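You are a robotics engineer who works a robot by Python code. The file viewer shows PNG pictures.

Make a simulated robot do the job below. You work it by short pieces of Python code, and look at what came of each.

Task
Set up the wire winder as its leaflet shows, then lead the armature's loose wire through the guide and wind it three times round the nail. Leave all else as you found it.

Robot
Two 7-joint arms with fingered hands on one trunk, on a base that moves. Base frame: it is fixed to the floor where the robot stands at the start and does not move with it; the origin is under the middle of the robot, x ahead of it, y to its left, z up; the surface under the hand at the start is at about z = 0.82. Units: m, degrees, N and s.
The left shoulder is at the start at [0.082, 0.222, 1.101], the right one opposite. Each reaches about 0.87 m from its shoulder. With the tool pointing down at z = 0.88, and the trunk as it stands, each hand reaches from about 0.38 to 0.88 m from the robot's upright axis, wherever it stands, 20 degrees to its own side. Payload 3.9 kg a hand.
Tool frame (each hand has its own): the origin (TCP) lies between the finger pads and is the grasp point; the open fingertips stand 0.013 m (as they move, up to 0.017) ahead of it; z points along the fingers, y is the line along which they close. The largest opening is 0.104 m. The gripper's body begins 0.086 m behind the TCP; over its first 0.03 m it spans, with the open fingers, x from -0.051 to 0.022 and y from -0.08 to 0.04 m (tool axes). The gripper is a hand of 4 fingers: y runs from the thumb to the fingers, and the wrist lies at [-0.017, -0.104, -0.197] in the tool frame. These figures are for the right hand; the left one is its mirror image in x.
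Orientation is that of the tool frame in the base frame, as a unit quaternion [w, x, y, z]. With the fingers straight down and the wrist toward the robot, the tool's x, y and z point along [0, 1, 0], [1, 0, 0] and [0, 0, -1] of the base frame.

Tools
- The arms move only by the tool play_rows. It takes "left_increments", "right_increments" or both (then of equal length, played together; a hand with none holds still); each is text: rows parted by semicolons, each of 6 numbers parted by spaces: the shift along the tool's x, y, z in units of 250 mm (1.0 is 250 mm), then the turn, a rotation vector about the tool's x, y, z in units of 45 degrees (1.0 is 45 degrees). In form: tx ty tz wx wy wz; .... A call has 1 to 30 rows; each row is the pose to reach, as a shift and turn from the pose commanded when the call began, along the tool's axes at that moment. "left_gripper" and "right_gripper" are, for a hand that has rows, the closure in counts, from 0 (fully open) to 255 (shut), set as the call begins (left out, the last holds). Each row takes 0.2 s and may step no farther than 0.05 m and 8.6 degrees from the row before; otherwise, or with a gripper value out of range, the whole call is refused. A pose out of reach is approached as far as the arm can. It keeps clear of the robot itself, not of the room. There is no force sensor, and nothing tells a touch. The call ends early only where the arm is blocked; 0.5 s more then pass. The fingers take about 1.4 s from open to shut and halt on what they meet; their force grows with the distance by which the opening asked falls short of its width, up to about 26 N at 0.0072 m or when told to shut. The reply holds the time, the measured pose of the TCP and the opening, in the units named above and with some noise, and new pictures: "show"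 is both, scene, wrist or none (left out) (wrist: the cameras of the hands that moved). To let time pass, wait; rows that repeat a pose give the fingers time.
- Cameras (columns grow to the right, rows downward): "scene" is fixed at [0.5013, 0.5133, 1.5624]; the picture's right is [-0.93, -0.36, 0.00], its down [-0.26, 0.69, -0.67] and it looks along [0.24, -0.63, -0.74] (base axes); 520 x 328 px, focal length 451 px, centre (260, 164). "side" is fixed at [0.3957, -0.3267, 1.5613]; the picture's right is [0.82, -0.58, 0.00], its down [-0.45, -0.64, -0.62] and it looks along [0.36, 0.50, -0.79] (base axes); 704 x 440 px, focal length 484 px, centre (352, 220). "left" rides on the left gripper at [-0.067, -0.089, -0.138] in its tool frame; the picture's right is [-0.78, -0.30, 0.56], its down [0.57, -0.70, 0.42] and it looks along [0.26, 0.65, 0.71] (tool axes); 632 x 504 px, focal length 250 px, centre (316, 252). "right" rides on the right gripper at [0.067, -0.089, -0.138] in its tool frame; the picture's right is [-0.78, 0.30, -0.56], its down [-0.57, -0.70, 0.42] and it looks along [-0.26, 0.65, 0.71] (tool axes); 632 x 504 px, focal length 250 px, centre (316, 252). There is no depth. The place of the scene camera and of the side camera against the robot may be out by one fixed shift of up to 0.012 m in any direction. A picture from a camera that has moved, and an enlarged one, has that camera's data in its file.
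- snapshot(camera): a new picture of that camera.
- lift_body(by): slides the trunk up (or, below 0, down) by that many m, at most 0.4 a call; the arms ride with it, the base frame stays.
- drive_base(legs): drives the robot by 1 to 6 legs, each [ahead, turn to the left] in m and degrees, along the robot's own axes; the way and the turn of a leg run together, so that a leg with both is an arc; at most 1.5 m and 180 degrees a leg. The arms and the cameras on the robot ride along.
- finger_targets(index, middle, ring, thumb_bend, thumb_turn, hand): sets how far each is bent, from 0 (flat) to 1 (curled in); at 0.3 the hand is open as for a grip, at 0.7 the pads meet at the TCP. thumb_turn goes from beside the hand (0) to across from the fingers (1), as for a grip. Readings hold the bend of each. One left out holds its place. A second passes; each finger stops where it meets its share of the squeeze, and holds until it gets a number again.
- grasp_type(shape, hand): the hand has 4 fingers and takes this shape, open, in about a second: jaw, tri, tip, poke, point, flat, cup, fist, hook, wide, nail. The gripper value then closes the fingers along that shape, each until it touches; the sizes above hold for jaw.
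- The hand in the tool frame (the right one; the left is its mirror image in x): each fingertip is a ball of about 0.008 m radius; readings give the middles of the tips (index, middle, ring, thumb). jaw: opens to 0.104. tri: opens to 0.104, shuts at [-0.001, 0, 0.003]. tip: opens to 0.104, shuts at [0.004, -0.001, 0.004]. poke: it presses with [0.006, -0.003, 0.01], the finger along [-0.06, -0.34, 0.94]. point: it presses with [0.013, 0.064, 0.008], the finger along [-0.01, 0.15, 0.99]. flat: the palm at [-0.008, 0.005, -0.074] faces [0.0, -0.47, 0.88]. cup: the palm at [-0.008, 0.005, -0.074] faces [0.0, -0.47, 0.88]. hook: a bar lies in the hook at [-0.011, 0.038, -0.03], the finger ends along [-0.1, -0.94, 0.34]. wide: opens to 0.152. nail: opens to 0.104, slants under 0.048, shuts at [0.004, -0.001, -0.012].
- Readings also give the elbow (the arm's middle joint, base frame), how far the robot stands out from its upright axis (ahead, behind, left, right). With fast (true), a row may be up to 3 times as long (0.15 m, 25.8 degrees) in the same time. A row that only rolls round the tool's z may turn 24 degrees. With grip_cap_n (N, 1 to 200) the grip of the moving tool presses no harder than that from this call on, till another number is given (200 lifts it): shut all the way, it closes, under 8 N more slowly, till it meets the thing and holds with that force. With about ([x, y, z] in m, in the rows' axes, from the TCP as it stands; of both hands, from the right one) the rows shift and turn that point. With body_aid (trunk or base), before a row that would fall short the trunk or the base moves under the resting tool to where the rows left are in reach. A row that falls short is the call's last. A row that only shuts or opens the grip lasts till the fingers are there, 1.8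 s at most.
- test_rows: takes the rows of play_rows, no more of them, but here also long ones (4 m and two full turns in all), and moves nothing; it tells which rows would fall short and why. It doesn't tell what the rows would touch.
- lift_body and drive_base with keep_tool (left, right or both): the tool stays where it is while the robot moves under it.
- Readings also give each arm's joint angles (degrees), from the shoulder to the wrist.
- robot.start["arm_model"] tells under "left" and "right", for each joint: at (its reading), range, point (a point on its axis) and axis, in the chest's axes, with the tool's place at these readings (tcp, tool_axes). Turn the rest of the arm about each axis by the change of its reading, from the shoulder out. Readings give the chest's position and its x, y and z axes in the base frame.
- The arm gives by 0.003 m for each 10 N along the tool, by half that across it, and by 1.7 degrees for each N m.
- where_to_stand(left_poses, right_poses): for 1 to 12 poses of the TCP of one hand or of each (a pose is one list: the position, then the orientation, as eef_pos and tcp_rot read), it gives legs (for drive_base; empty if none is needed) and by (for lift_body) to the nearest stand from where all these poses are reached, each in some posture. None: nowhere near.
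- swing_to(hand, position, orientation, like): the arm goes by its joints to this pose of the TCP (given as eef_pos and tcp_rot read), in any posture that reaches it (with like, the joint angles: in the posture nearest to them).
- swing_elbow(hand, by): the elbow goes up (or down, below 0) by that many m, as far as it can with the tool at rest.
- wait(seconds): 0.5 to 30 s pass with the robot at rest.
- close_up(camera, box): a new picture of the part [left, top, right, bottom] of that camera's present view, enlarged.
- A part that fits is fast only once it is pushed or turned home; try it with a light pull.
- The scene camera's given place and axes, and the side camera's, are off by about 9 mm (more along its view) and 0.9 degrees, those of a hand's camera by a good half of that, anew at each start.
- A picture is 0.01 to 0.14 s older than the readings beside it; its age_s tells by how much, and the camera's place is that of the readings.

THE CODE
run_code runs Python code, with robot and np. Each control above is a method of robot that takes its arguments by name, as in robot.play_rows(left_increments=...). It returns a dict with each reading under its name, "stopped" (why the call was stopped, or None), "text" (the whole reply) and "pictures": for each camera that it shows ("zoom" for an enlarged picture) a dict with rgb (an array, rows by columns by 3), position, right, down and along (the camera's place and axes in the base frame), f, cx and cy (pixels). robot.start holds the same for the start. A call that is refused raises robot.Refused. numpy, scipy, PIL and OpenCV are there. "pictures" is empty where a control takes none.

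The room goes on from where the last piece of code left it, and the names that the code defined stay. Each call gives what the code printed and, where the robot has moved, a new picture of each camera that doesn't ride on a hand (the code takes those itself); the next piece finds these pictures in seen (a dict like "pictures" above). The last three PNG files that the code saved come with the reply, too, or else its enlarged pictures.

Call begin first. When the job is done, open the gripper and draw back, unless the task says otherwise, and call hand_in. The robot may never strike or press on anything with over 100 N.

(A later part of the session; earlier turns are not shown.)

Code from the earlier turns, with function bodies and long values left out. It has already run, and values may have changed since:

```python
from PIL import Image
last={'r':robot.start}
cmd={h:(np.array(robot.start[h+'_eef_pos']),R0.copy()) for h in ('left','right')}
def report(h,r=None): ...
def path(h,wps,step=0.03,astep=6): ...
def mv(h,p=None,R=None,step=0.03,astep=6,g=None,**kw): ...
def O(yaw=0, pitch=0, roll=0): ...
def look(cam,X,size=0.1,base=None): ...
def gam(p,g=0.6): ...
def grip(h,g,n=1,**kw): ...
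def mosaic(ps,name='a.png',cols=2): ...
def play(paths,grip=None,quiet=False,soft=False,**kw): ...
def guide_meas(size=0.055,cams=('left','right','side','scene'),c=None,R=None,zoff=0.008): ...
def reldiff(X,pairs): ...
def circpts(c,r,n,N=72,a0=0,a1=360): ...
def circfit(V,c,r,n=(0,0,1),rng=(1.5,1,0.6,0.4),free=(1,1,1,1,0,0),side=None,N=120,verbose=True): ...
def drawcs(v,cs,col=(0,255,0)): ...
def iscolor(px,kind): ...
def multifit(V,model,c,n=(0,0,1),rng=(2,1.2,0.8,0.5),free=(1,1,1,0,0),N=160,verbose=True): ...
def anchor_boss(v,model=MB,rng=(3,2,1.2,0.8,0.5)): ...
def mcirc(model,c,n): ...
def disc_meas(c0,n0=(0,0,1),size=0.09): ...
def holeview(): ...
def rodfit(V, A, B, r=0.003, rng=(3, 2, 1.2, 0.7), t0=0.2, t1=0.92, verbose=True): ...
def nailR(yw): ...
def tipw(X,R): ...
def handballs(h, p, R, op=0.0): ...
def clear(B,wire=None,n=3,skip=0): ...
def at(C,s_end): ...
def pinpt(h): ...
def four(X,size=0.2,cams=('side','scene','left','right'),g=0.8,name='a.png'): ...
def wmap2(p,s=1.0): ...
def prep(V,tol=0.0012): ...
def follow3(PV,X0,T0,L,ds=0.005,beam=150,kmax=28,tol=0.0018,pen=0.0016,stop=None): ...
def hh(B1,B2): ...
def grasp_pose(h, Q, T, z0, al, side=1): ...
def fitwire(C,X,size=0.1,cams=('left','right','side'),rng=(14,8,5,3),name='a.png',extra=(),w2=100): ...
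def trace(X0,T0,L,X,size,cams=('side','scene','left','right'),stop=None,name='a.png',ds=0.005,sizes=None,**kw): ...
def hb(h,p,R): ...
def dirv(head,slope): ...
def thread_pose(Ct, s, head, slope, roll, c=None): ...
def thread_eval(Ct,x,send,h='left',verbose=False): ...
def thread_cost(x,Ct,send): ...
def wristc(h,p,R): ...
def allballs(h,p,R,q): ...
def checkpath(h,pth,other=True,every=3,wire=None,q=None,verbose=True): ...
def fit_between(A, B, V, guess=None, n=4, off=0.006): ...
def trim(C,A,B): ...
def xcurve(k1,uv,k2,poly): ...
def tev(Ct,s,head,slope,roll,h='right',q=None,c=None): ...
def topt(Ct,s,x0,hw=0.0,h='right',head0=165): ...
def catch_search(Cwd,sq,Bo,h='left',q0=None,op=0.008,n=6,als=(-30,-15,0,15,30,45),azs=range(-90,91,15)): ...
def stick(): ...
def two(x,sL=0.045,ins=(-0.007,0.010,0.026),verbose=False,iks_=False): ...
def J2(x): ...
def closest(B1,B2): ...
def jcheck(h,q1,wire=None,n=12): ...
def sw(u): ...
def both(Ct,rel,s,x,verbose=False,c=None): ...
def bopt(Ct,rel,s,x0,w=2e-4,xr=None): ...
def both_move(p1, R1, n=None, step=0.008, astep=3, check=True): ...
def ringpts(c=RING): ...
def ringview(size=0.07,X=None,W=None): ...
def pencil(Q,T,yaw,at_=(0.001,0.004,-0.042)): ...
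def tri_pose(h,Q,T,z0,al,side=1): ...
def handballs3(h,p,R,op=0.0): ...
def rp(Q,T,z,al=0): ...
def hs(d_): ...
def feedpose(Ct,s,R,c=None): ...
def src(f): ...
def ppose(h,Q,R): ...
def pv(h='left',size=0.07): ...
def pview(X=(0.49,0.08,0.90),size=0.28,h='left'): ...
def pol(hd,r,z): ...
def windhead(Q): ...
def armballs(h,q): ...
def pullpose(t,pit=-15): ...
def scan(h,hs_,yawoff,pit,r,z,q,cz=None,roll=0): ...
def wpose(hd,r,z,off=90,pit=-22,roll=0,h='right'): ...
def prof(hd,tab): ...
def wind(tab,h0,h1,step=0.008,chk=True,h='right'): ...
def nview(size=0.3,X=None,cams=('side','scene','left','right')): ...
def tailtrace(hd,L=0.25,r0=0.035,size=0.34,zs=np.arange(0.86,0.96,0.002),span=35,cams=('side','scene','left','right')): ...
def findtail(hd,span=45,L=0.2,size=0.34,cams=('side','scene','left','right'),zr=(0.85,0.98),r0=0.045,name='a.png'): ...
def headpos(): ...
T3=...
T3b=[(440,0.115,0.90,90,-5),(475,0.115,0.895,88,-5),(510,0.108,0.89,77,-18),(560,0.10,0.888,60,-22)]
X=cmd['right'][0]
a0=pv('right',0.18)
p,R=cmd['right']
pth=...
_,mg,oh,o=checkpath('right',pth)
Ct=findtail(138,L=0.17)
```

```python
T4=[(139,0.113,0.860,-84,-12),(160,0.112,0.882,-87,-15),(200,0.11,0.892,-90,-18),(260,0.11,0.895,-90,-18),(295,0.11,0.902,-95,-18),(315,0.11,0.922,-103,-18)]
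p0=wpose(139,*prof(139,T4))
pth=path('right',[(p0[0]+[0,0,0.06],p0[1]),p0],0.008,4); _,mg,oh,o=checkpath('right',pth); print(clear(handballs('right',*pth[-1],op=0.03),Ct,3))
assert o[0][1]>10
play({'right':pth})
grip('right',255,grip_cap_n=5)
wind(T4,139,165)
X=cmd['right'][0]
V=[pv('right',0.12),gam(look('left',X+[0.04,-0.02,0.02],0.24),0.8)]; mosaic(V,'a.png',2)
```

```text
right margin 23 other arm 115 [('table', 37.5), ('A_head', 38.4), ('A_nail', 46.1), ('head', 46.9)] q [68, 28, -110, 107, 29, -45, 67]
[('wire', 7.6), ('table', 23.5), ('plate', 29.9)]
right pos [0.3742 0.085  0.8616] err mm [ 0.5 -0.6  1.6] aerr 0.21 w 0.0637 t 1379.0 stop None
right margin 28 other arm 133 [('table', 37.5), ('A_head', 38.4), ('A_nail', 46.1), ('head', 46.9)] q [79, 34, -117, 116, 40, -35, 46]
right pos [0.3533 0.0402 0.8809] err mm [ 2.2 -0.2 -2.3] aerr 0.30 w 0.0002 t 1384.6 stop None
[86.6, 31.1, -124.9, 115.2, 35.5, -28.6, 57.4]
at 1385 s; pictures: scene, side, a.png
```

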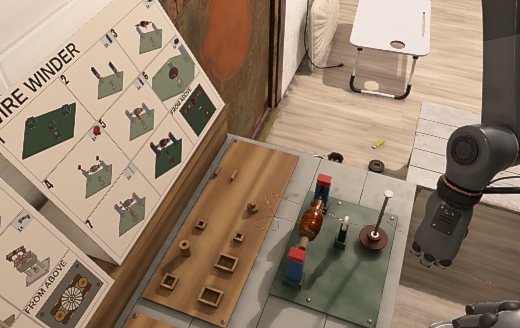

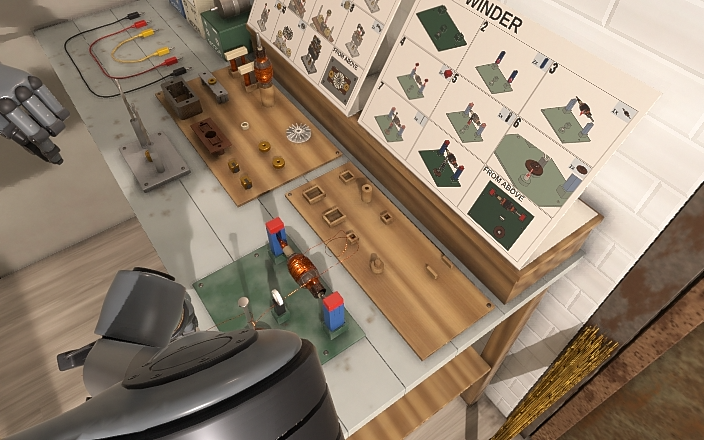

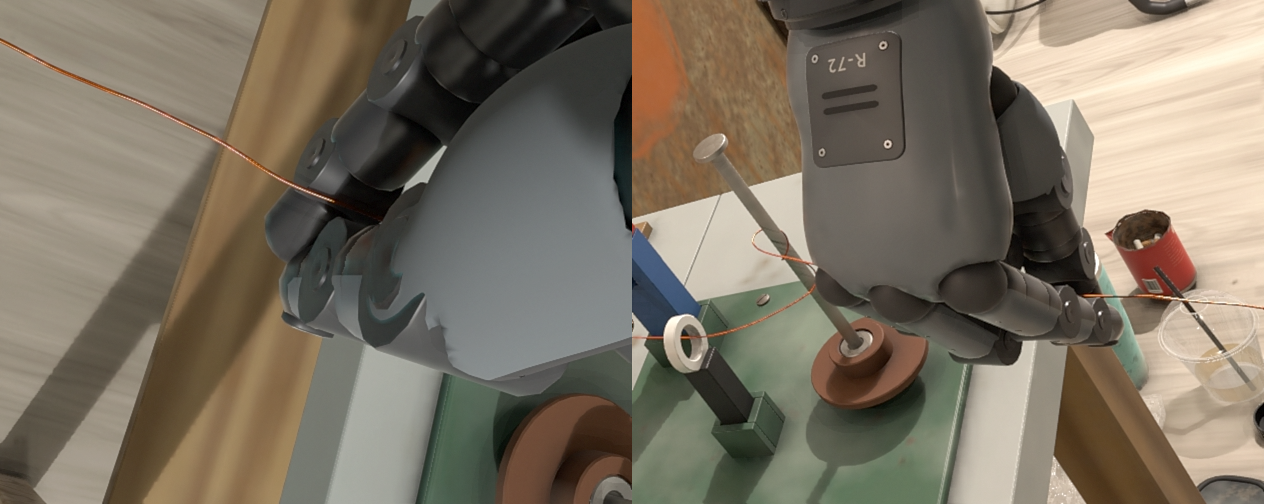

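```python
print(last['r']['right_elbow'])
r=robot.swing_elbow(hand='right',by=-0.07); last['r']=r; print(r['stopped'],r['right_joint angles'],r['right_elbow']); report('right')
wind(T4,165,315)
V=nview(0.2,(0.47,0.0,0.915))
```

```text
[0.3747, -0.2669, 1.3333]
None [69.8, 37.2, -109.0, 116.3, 41.5, -41.9, 37.2] [0.3541, -0.3143, 1.2686]
right pos [0.3509 0.0407 0.8825] err mm [-0.2  0.3 -0.8] aerr 0.28 w 0.0002 t 1388.5 stop None
right margin 23 other arm 166 [('postR', 19.7), ('arm', 46.6), ('head', 48.7), ('A_head', 56.1)] q [79, 32, -97, 84, 98, -78, -147]
right pos [ 0.5356 -0.0648  0.9217] err mm [-1.2  1.5 -0.3] aerr 0.02 w 0.0002 t 1402.9 stop None
[88.0, 29.8, -108.9, 84.2, 108.6, -70.2, -148.3]
at 1404 s; pictures: scene, side, a.png
```

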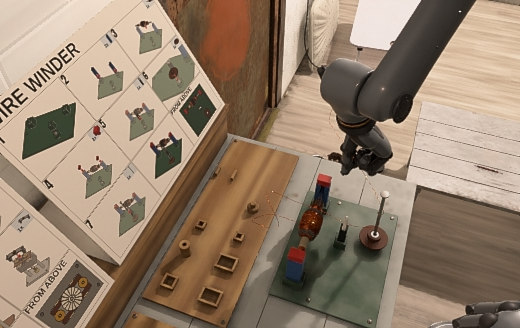

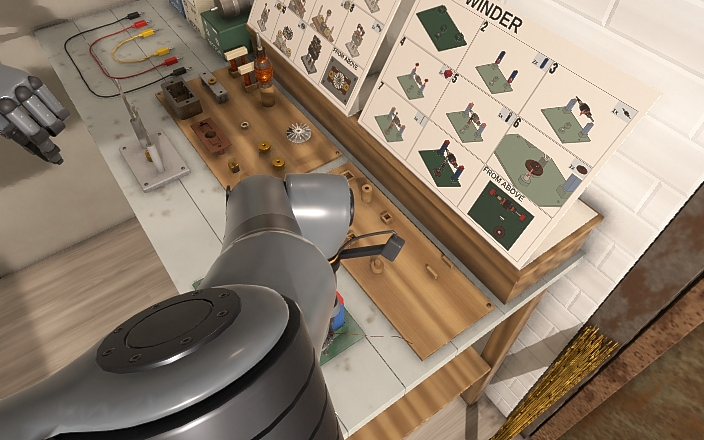

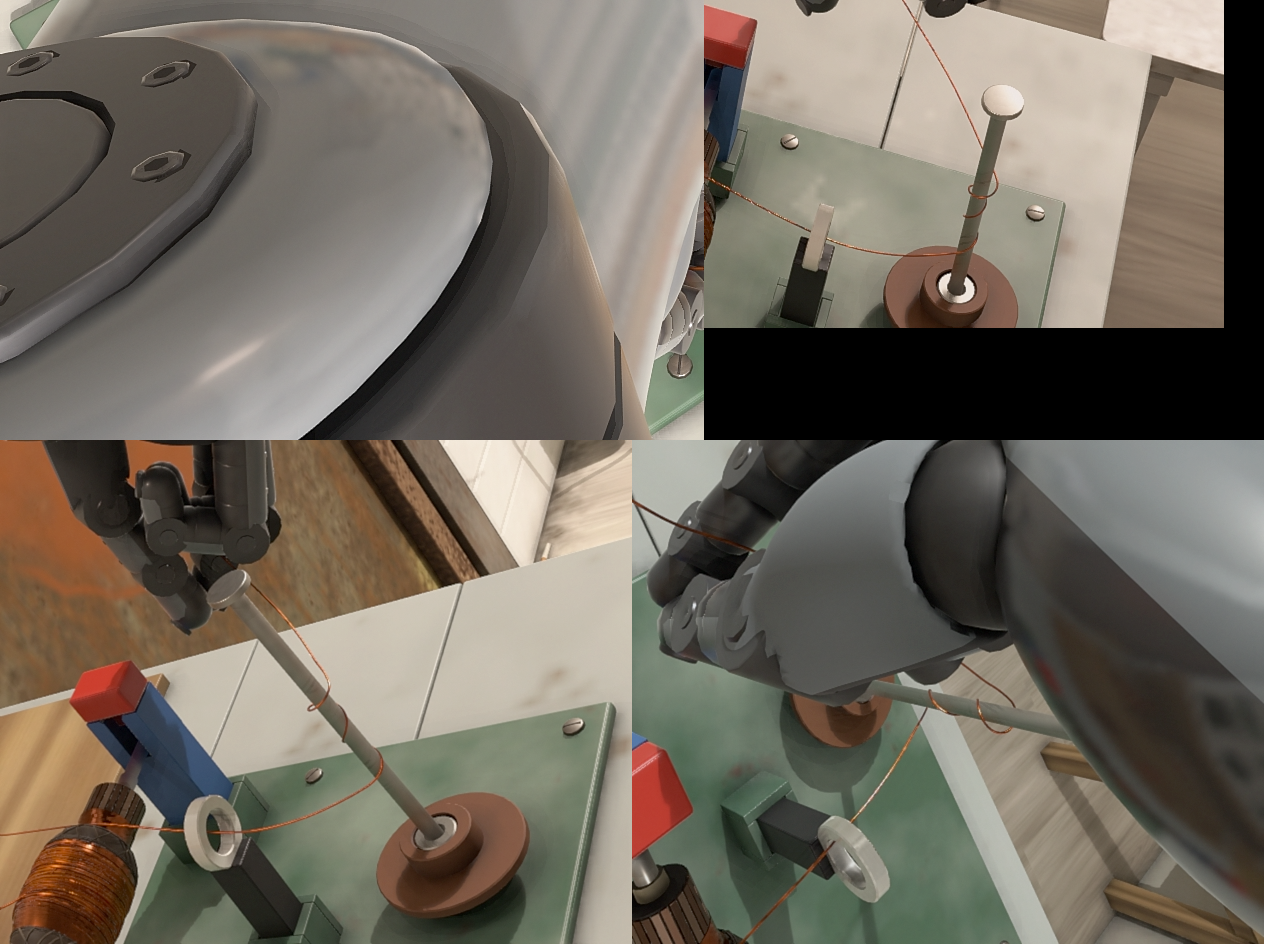

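```python
T4b=[(215,0.115,0.895,-85,-5),(245,0.115,0.895,-88,-5),(295,0.11,0.902,-95,-18),(315,0.11,0.922,-103,-18)]
wind(T4b,315,243)
grip('right',100)
X=cmd['right'][0]; V=four(X+[0.02,0.03,0.01],0.24)
```

```text
right margin 24 other arm 257 [('postR', 19.7), ('arm', 46.6), ('head', 48.7), ('nail', 56.7)] q [71, 47, -97, 102, 112, -62, -99]
right pos [ 0.4068 -0.0912  0.8958] err mm [ 0.  -0.2  0.8] aerr 0.23 w 0.0002 t 1412.1 stop None
[82.6, 44.1, -110.0, 101.3, 123.5, -53.0, -104.5]
at 1413 s; pictures: scene, side, a.png
```

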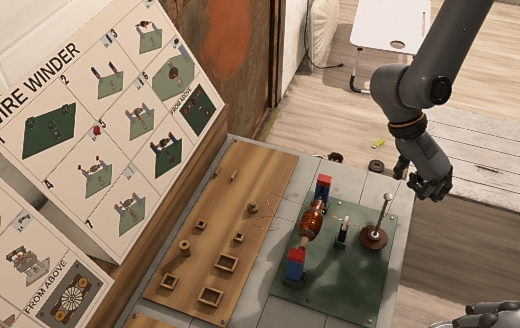

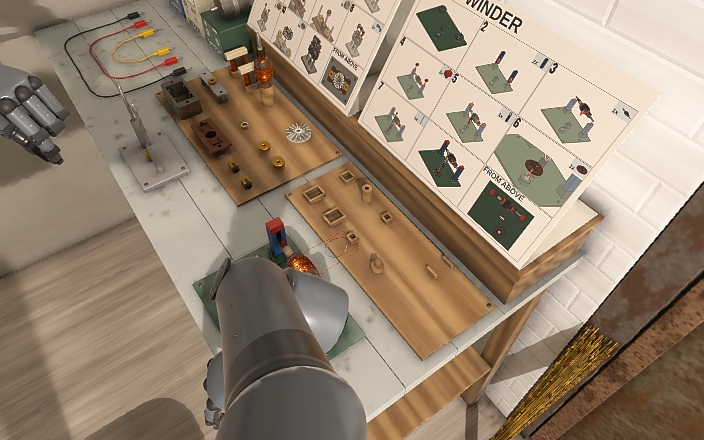

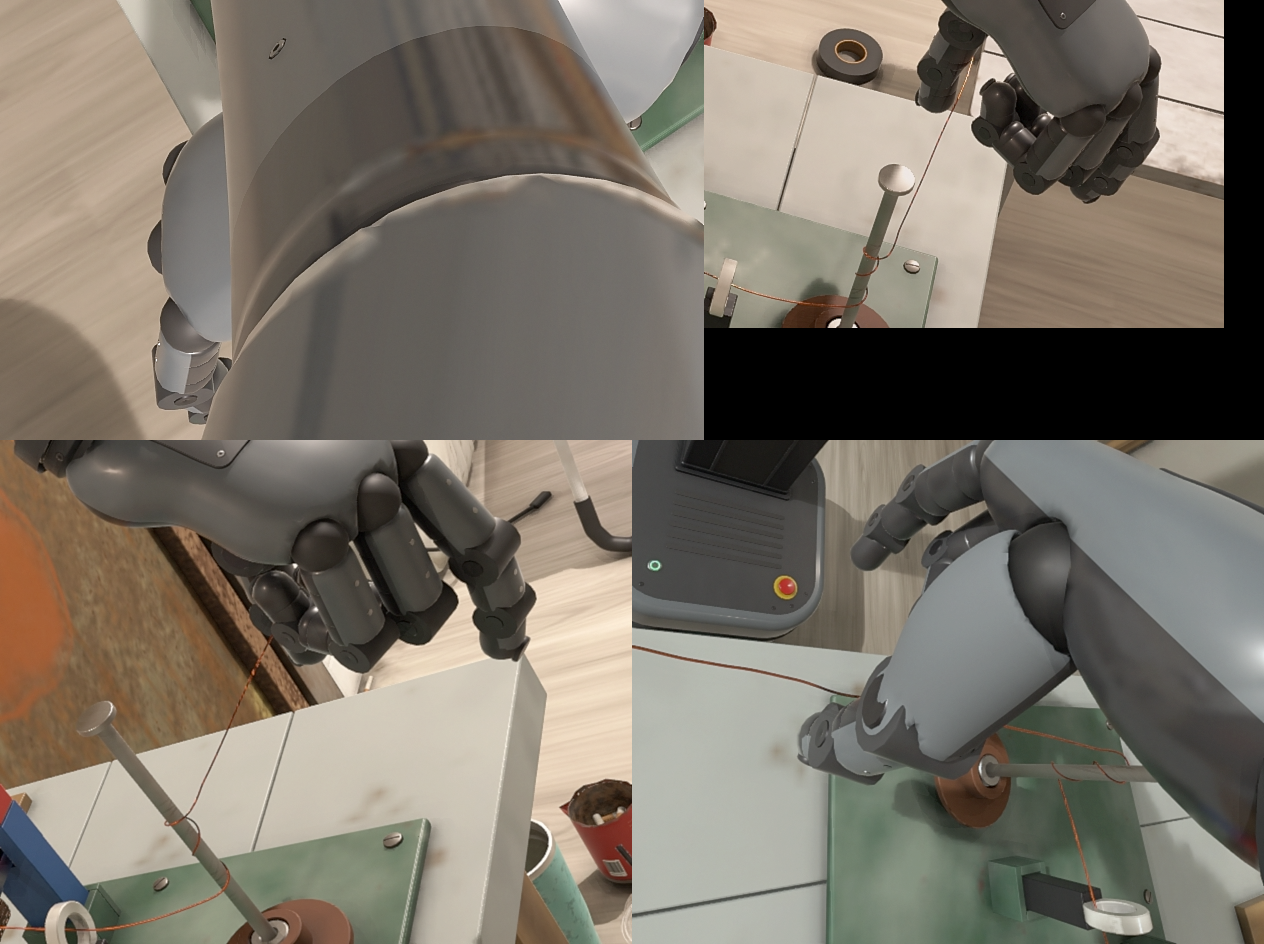

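```python
pth=path('right',[wpose(257,0.115,0.895,-88,-5)],0.008,3); checkpath('right',pth); play({'right':pth})
p,R=cmd['right']; mv('right',p+[0,0,0.10],R,step=0.01)
pth=path('right',[(pol(257,0.125,1.0),O(120,-15,0)),(pol(257,0.125,1.0),O(60,-18,0)),(pol(257,0.125,0.99),O(20,-18,0)),(pol(257,0.125,0.985),O(-5,-18,0))],0.015,6); _,mg,oh,o=checkpath('right',pth)
assert mg>2
play({'right':pth}); print(last['r']['right_joint angles'])
Ct=findtail(255,L=0.15)
```

```text
right margin 40 other arm 297 [('head', 51.1), ('nail', 59.3), ('plate', 60.9), ('table', 63.0)] q [78, 41, -103, 94, 118, -66, -115]
right pos [ 0.4336 -0.1005  0.8961] err mm [0.5 0.1 1.1] aerr 0.29 w 0.064 t 1414.7 stop None
right pos [ 0.4324 -0.101   0.9953] err mm [-0.7 -0.4  0.3] aerr 0.20 w 0.0641 t 1417.2 stop None
right margin 11 other arm 276 [('head', 73.8), ('nail', 82.2), ('postR', 131.6), ('plate', 147.5)] q [75, 66, -103, 133, 46, -65, 102]
right pos [ 0.4314 -0.1096  0.9853] err mm [0.5 0.7 0.3] aerr 0.27 w 0.0641 t 1424.5 stop None
[88.8, 64.9, -117.0, 133.8, 46.8, -57.5, 108.5]
scores [np.float64(2.8), np.float64(2.79), np.float64(2.75), np.float64(2.72), np.float64(1.22)]
[[  0.045 256.5     0.448  -0.032   0.925]
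 [  0.069 261.956   0.449  -0.057   0.924]
 [  0.094 264.165   0.449  -0.082   0.922]
 [  0.119 265.605   0.45   -0.107   0.924]
 [  0.143 267.034   0.452  -0.132   0.926]
 [  0.168 267.427   0.451  -0.157   0.927]
 [  0.193 267.902   0.452  -0.181   0.93 ]]
at 1424 s; pictures: scene, side, a.png
```

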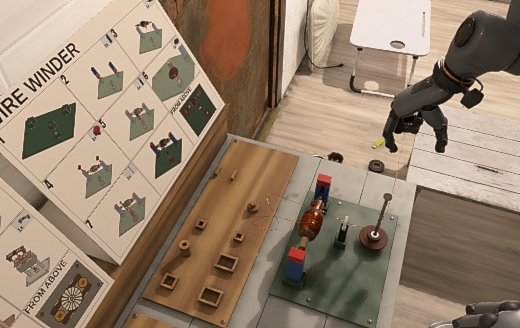

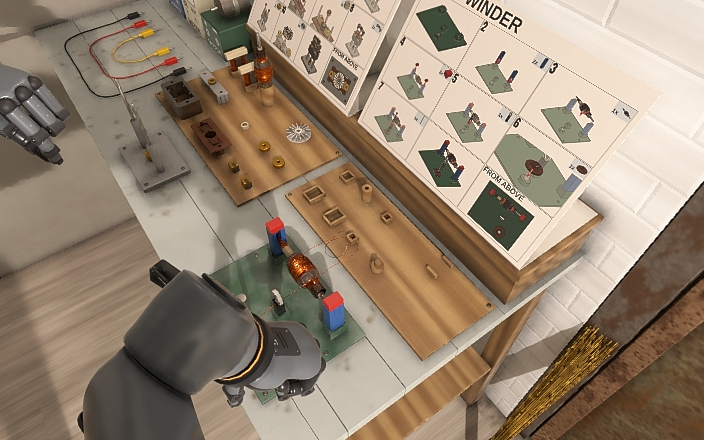

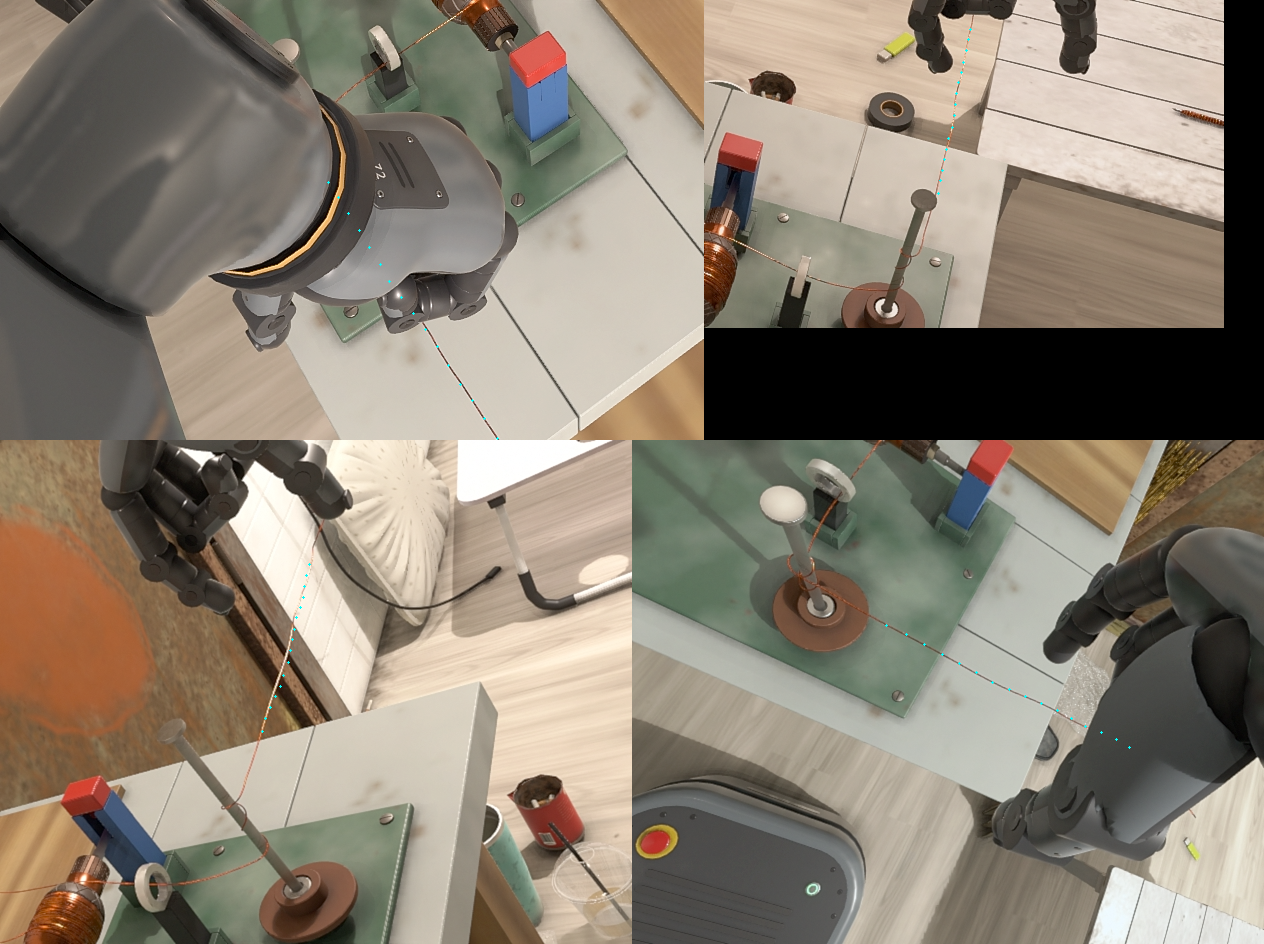

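```python
T5=[(266,0.12,0.907,96,-14),(295,0.128,0.915,92,-22),(320,0.133,0.945,90,-22),(350,0.133,0.945,90,-22),(375,0.125,0.94,90,-22),(410,0.12,0.938,90,-22),(440,0.11,0.925,87,-22),(470,0.105,0.912,82,-22),(510,0.10,0.906,75,-22),(560,0.10,0.906,60,-22)]
p0=wpose(266,*prof(266,T5))
pth=path('right',[(p0[0]+[0,0,0.045],p0[1]),p0],0.008,4); _,mg,oh,o=checkpath('right',pth); print(clear(handballs('right',*pth[-1],op=0.03),Ct,3))
assert o[0][1]>10
play({'right':pth})
grip('right',255,grip_cap_n=5)
wind(T5,266,300)
X=cmd['right'][0]
V=[pv('right',0.14),gam(look('left',X+[-0.02,0.05,0.0],0.24),0.8)]; mosaic(V,'a.png',2)
```

```text
right margin 12 other arm 276 [('plate', 72.3), ('table', 74.2), ('head', 84.2), ('postR', 85.0)] q [70, 58, -110, 121, 31, -56, 102]
[('wire', 10.8), ('plate', 65.2), ('table', 66.9)]
right pos [ 0.4512 -0.1076  0.9079] err mm [0.6 0.6 0.9] aerr 0.26 w 0.0641 t 1427.0 stop None
right margin 23 other arm 284 [('postR', 29.2), ('arm', 60.1), ('plate', 72.3), ('table', 74.2)] q [83, 50, -112, 104, 68, -40, 51]
right pos [ 0.5236 -0.0999  0.9228] err mm [0.1 0.3 1.8] aerr 0.33 w 0.0 t 1432.9 stop None
[93.7, 46.6, -124.9, 105.0, 70.5, -30.7, 57.6]
at 1434 s; pictures: scene, side, a.png
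```

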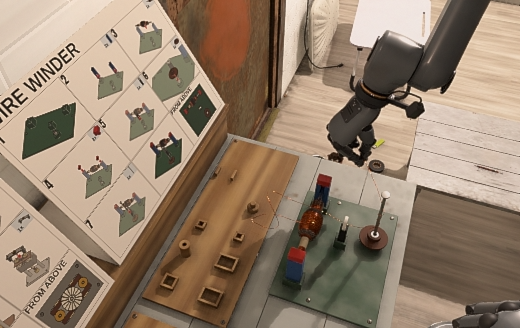

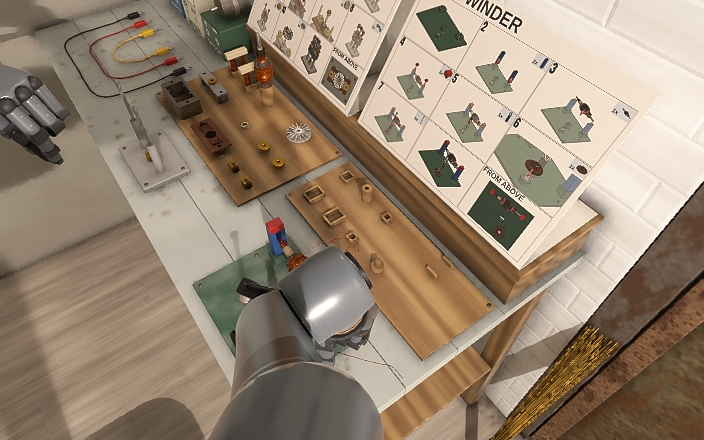

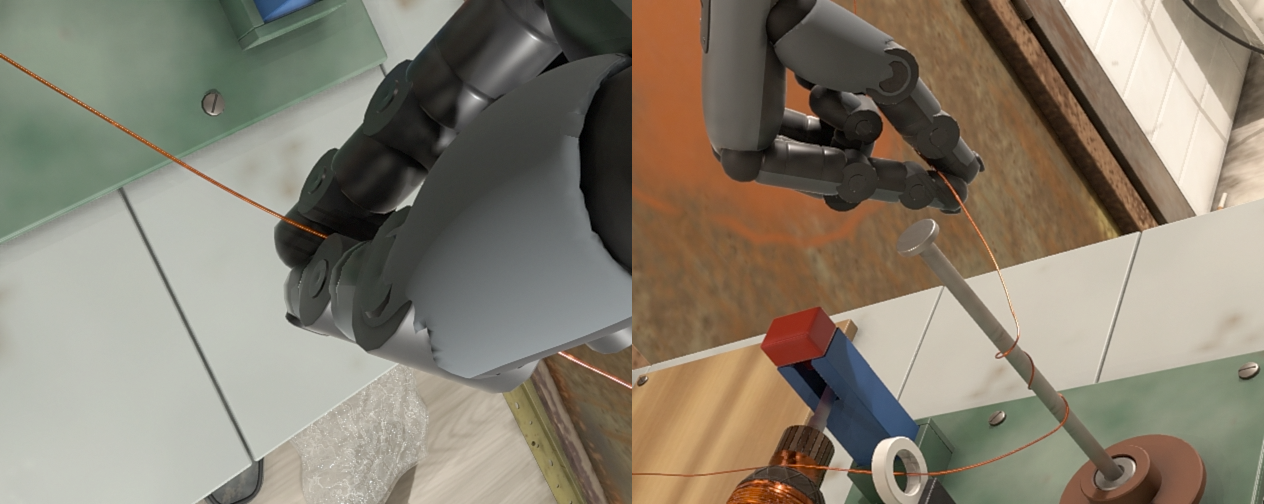

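```python
r=robot.swing_elbow(hand='right',by=-0.07); last['r']=r; print(r['stopped'],r['right_joint angles'],r['right_elbow']); report('right')
wind(T5,300,430)
V=nview(0.2,(0.475,0.03,0.92))
```

```text
None [75.1, 52.7, -102.3, 105.0, 64.7, -46.1, 48.1] [0.3348, -0.3734, 1.3244]
right pos [ 0.5236 -0.101   0.921 ] err mm [ 0.1 -0.8  0. ] aerr 0.17 w 0.0 t 1436.8 stop None
right margin 31 other arm 114 [('postR', 10.0), ('arm', 18.1), ('postL', 34.4), ('ring', 42.8)] q [78, 9, -88, 69, 97, -71, -86]
right pos [0.4992 0.1182 0.9293] err mm [ 1.4  0.2 -0. ] aerr 0.14 w 0.0 t 1448.7 stop None
[79.8, 9.6, -89.9, 69.7, 99.7, -69.3, -86.0]
at 1450 s; pictures: scene, side, a.png
```

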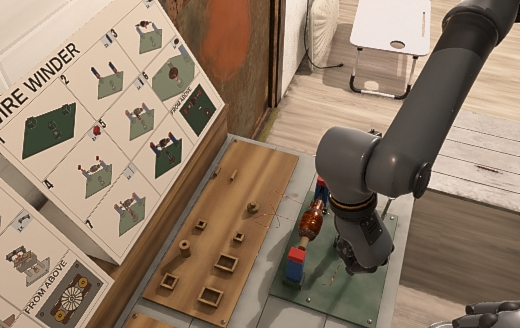

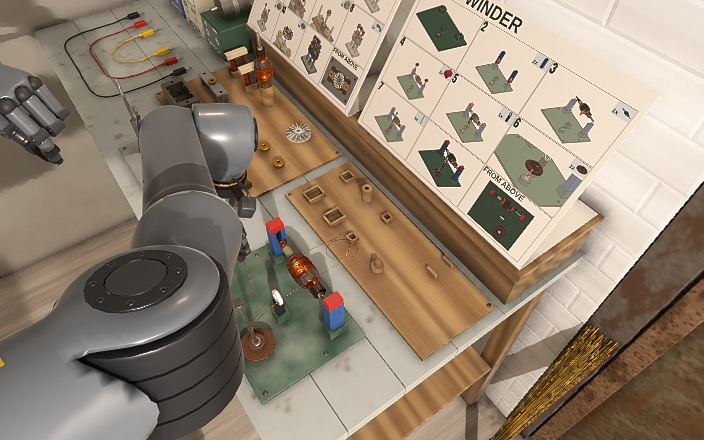

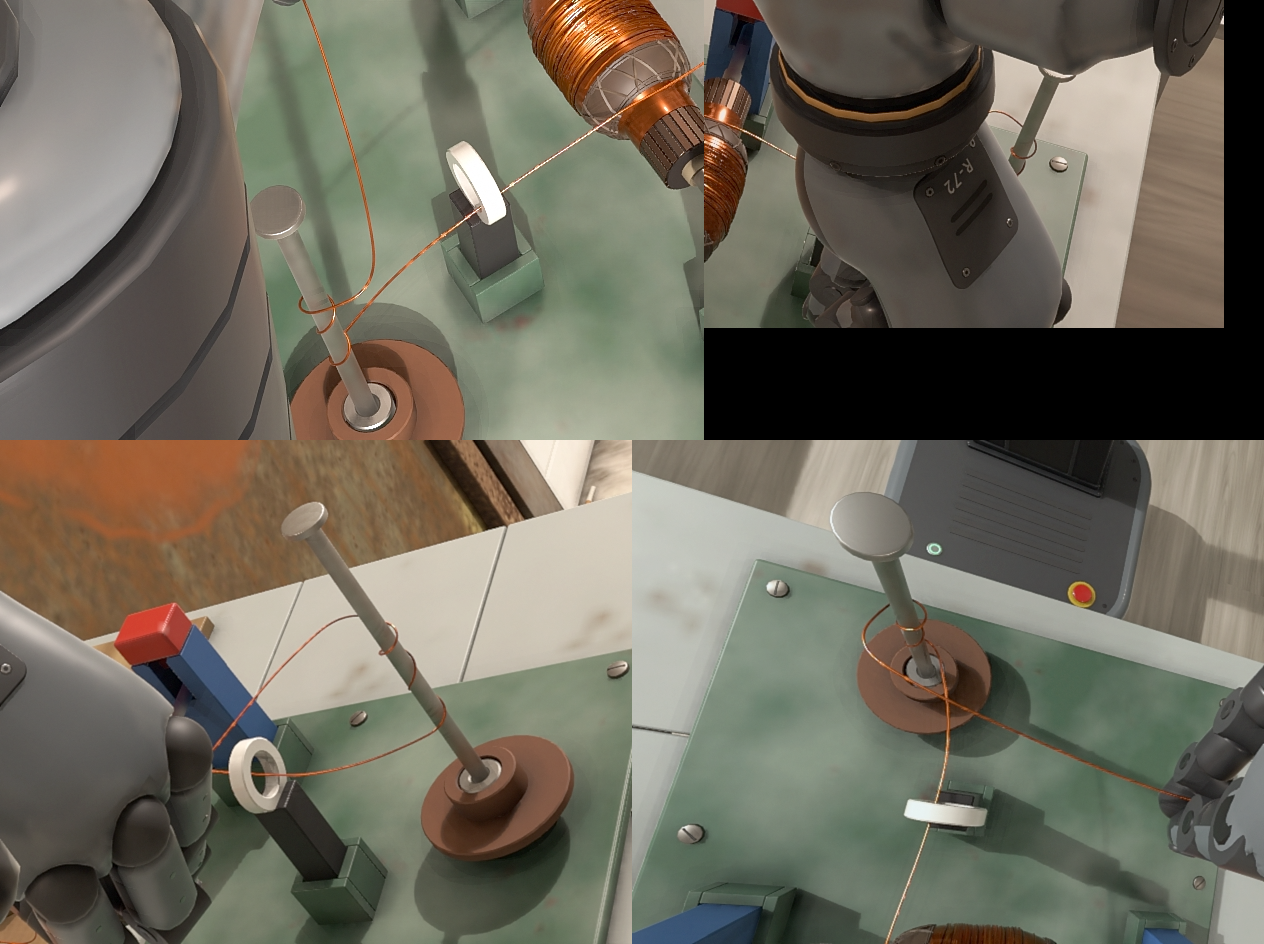

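```python
T5=[(410,0.12,0.938,90,-22),(430,0.113,0.929,88,-22),(470,0.125,0.918,82,-22),(510,0.125,0.912,75,-22),(560,0.115,0.912,60,-22)]
wind(T5,430,500)
X=np.array([0.45,0.025,0.925]); V0=[gam(look('right',X,0.14),0.8),gam(look('side',X,0.14),0.8)]
wind(T5,500,560)
V=V0+[gam(look('left',X,0.14),0.8),gam(look('scene',X,0.14),0.8)]; mosaic(V,'a.png',2)
```

```text
right margin 31 other arm 29 [('postL', 50.9), ('ring', 57.9), ('arm', 60.5), ('stem', 71.5)] q [82, 15, -100, 102, 90, -72, -115]
right pos [0.3622 0.091  0.9142] err mm [-1.  -0.8  0.7] aerr 0.09 w 0.0 t 1458.0 stop None
[82.1, 16.2, -100.0, 103.2, 89.9, -71.5, -114.7]
right margin 19 other arm 37 [('head', 77.8), ('nail', 84.7), ('table', 86.9), ('plate', 89.3)] q [87, 34, -114, 125, 74, -68, -149]
right pos [ 0.3506 -0.0284  0.9111] err mm [-0.3 -0.6 -0.9] aerr 0.20 w 0.0 t 1464.0 stop None
[87.5, 34.8, -115.2, 125.8, 73.9, -67.3, -148.6]
at 1465 s; pictures: scene, side, a.png
```

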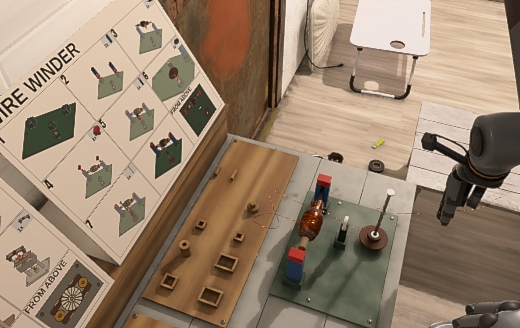

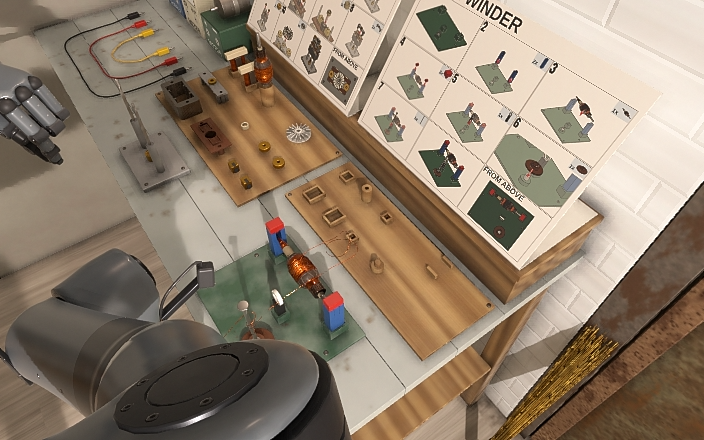

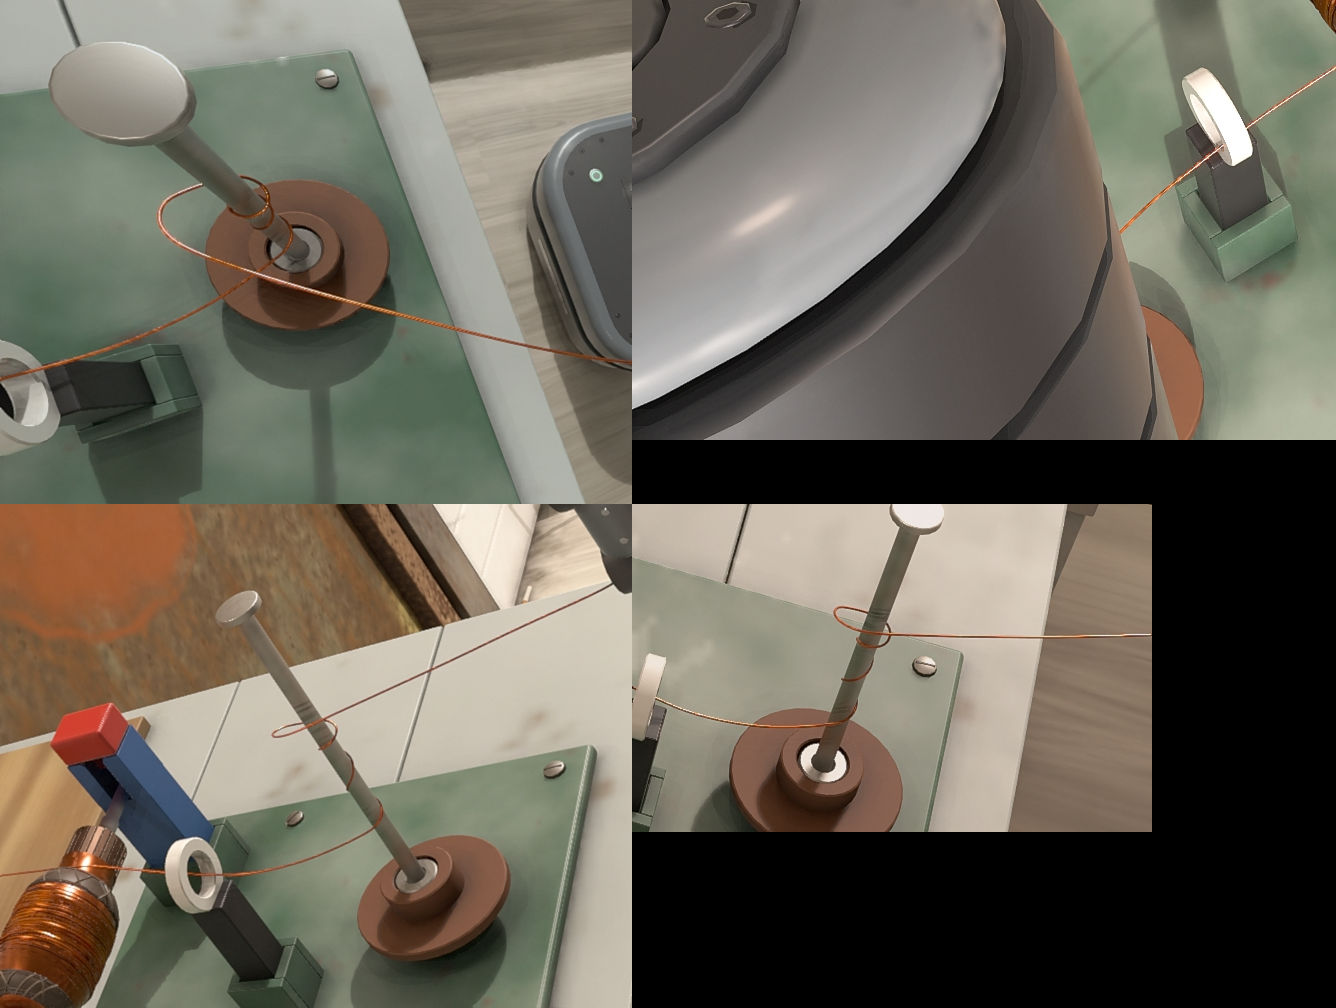

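```python
T5b=[(470,0.12,0.912,85,-5),(505,0.12,0.912,82,-5),(530,0.118,0.912,72,-15),(560,0.115,0.912,60,-22)]
wind(T5b,560,503)
grip('right',100)
X=cmd['right'][0]; V=four(X+[0.04,-0.03,0.01],0.24)
```

```text
right margin 19 other arm 19 [('head', 77.1), ('nail', 84.3), ('table', 86.5), ('plate', 87.8)] q [83, 6, -99, 84, 106, -86, -134]
right pos [0.3632 0.084  0.9127] err mm [0.  0.3 0.7] aerr 0.30 w 0.0 t 1471.7 stop None
[82.9, 6.6, -98.7, 84.8, 106.6, -86.4, -133.8]
at 1473 s; pictures: scene, side, a.png
```

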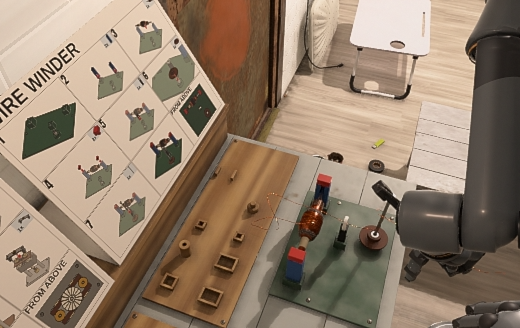

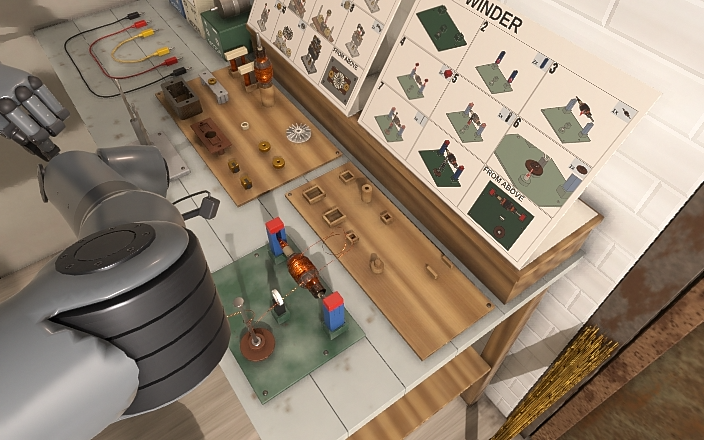

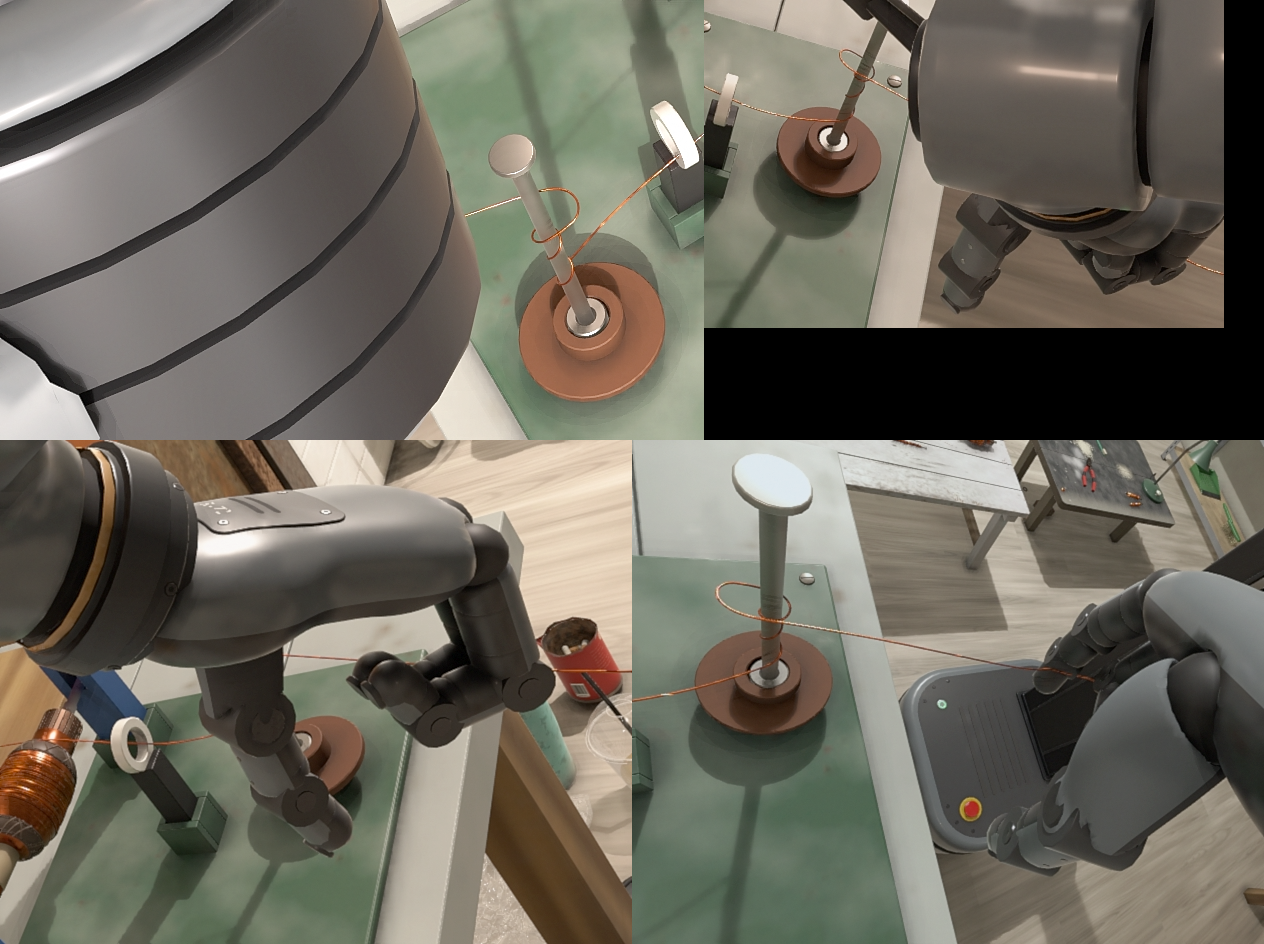

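```python
pth=path('right',[wpose(527,0.12,0.912,76,-8)],0.008,3); checkpath('right',pth); play({'right':pth})
a0=pv('right',0.18); Image.fromarray(a0['rgb']).save('b.png')
p,R=cmd['right']; mv('right',p+[0,0,0.08],R,step=0.01)
pth=path('right',[(pol(168,0.11,1.0),O(215,-18,0)),(pol(168,0.11,1.0),O(170,-20,0)),(pol(168,0.11,1.0),O(125,-20,0)),(pol(168,0.11,0.99),O(82,-18,0))],0.015,6); _,mg,oh,o=checkpath('right',pth)
assert mg>2 and oh>0.02
play({'right':pth}); print(last['r']['right_joint angles'])
Ct=findtail(168,L=0.12)
```

```text
right margin 29 other arm 20 [('head', 78.0), ('nail', 86.0), ('table', 87.6), ('plate', 89.6)] q [86, 14, -105, 103, 98, -82, -140]
right pos [0.3418 0.0383 0.9134] err mm [-0.3 -0.2  1.4] aerr 0.29 w 0.0642 t 1474.8 stop None
right pos [0.3444 0.0373 0.9917] err mm [ 2.3 -1.2 -0.3] aerr 0.35 w 0.0642 t 1476.8 stop None
right margin 14 other arm 62 [('head', 76.8), ('nail', 85.9), ('trunk', 107.2), ('A_head', 149.9)] q [83, 45, -101, 130, 62, -49, 28]
right pos [0.3518 0.0352 0.9916] err mm [0.4 0.8 1.6] aerr 0.28 w 0.0642 t 1483.1 stop None
[80.9, 45.5, -99.5, 130.3, 61.0, -51.0, 27.9]
scores [np.float64(2.77), np.float64(2.56), np.float64(2.53), np.float64(2.23), np.float64(1.65)]
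[[  0.045 153.      0.419   0.032   0.926]
 [  0.069 157.9     0.395   0.038   0.925]
 [  0.094 161.212   0.37    0.042   0.923]
 [  0.118 163.253   0.346   0.046   0.923]
 [  0.143 164.121   0.322   0.051   0.92 ]]
at 1483 s; pictures: scene, side, b.png, a.png
```

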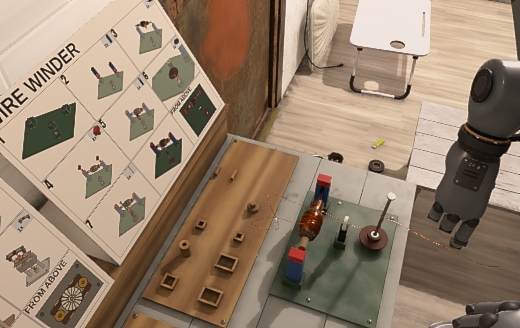

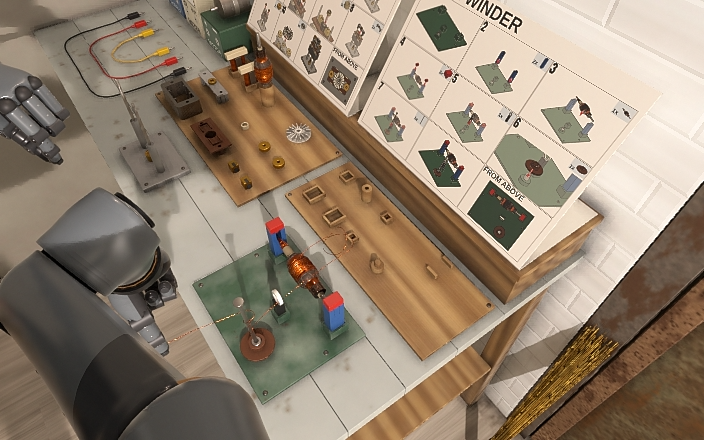

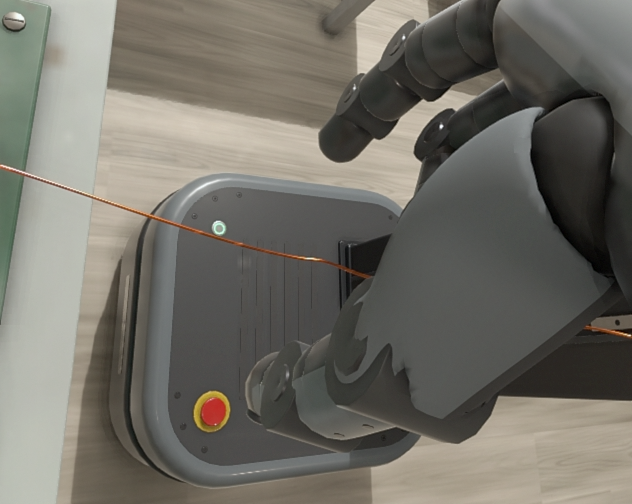

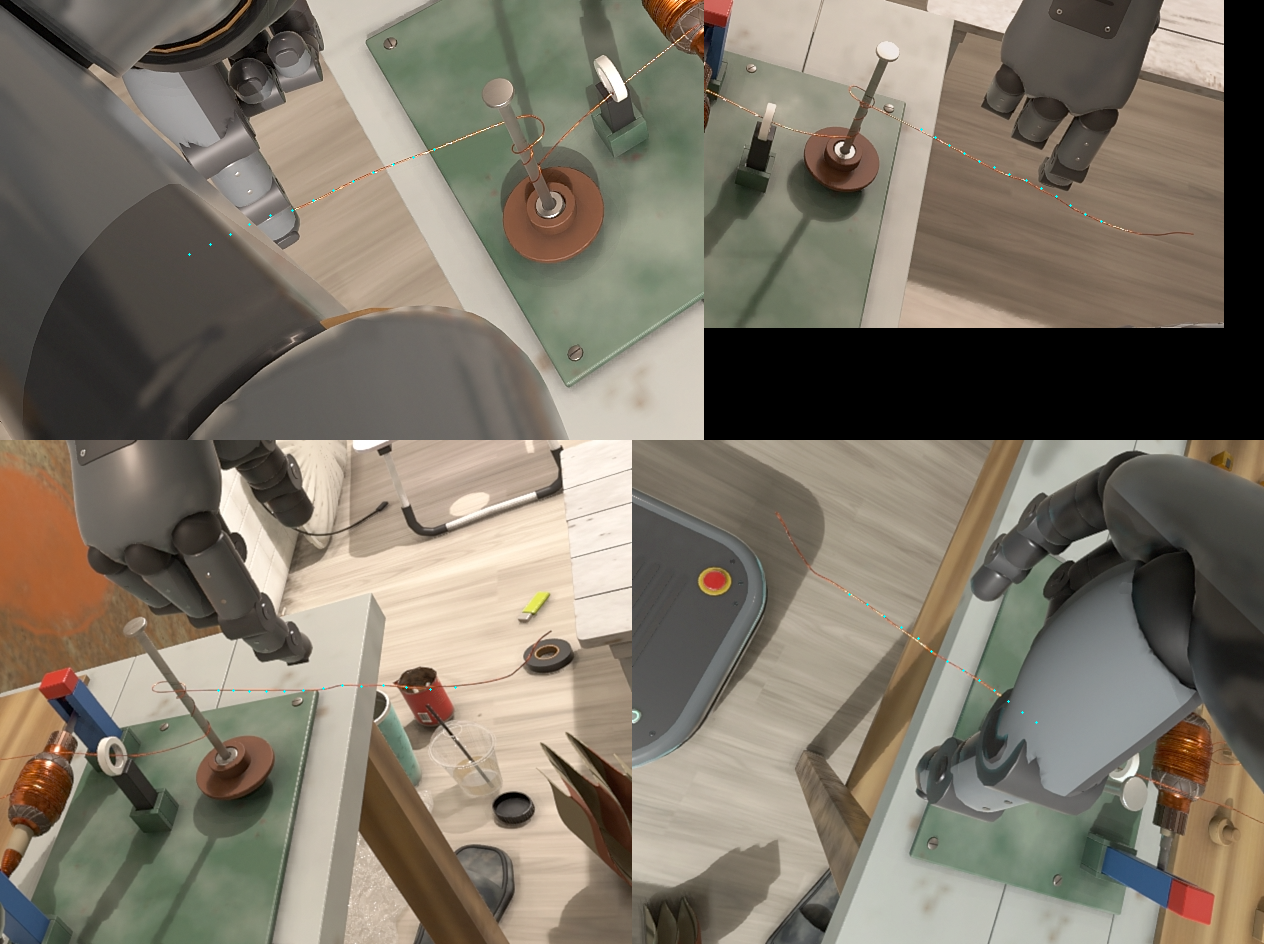

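```python
T6=[(162,0.11,0.905,-82,-12),(200,0.11,0.903,-88,-16),(270,0.112,0.903,-90,-18)]
p0=wpose(162,*prof(162,T6))
pth=path('right',[(p0[0]+[0,0,0.05],p0[1]),p0],0.008,4); _,mg,oh,o=checkpath('right',pth); print(clear(handballs('right',*pth[-1],op=0.03),Ct,3))
assert o[0][1]>10
play({'right':pth})
grip('right',255,grip_cap_n=5)
wind(T6,162,268)
V=nview(0.2,(0.455,0.0,0.92))
```

```text
right margin 15 other arm 163 [('head', 54.3), ('nail', 63.0), ('A_head', 70.4), ('A_nail', 78.1)] q [66, 41, -102, 120, 44, -44, 29]
[('wire', 11.0), ('head', 54.3), ('nail', 63.0)]
right pos [0.3536 0.0463 0.9049] err mm [-0.8  0.8 -0.1] aerr 0.20 w 0.0642 t 1486.1 stop None
right margin 21 other arm 171 [('head', 52.8), ('nail', 61.4), ('plate', 67.2), ('table', 69.8)] q [77, 45, -100, 105, 99, -65, -110]
right pos [ 0.4557 -0.1011  0.9038] err mm [ 0.6 -0.7  0.8] aerr 0.12 w 0.0 t 1498.9 stop None
[85.2, 43.1, -110.5, 104.1, 105.8, -57.4, -111.4]
at 1500 s; pictures: scene, side, a.png
```

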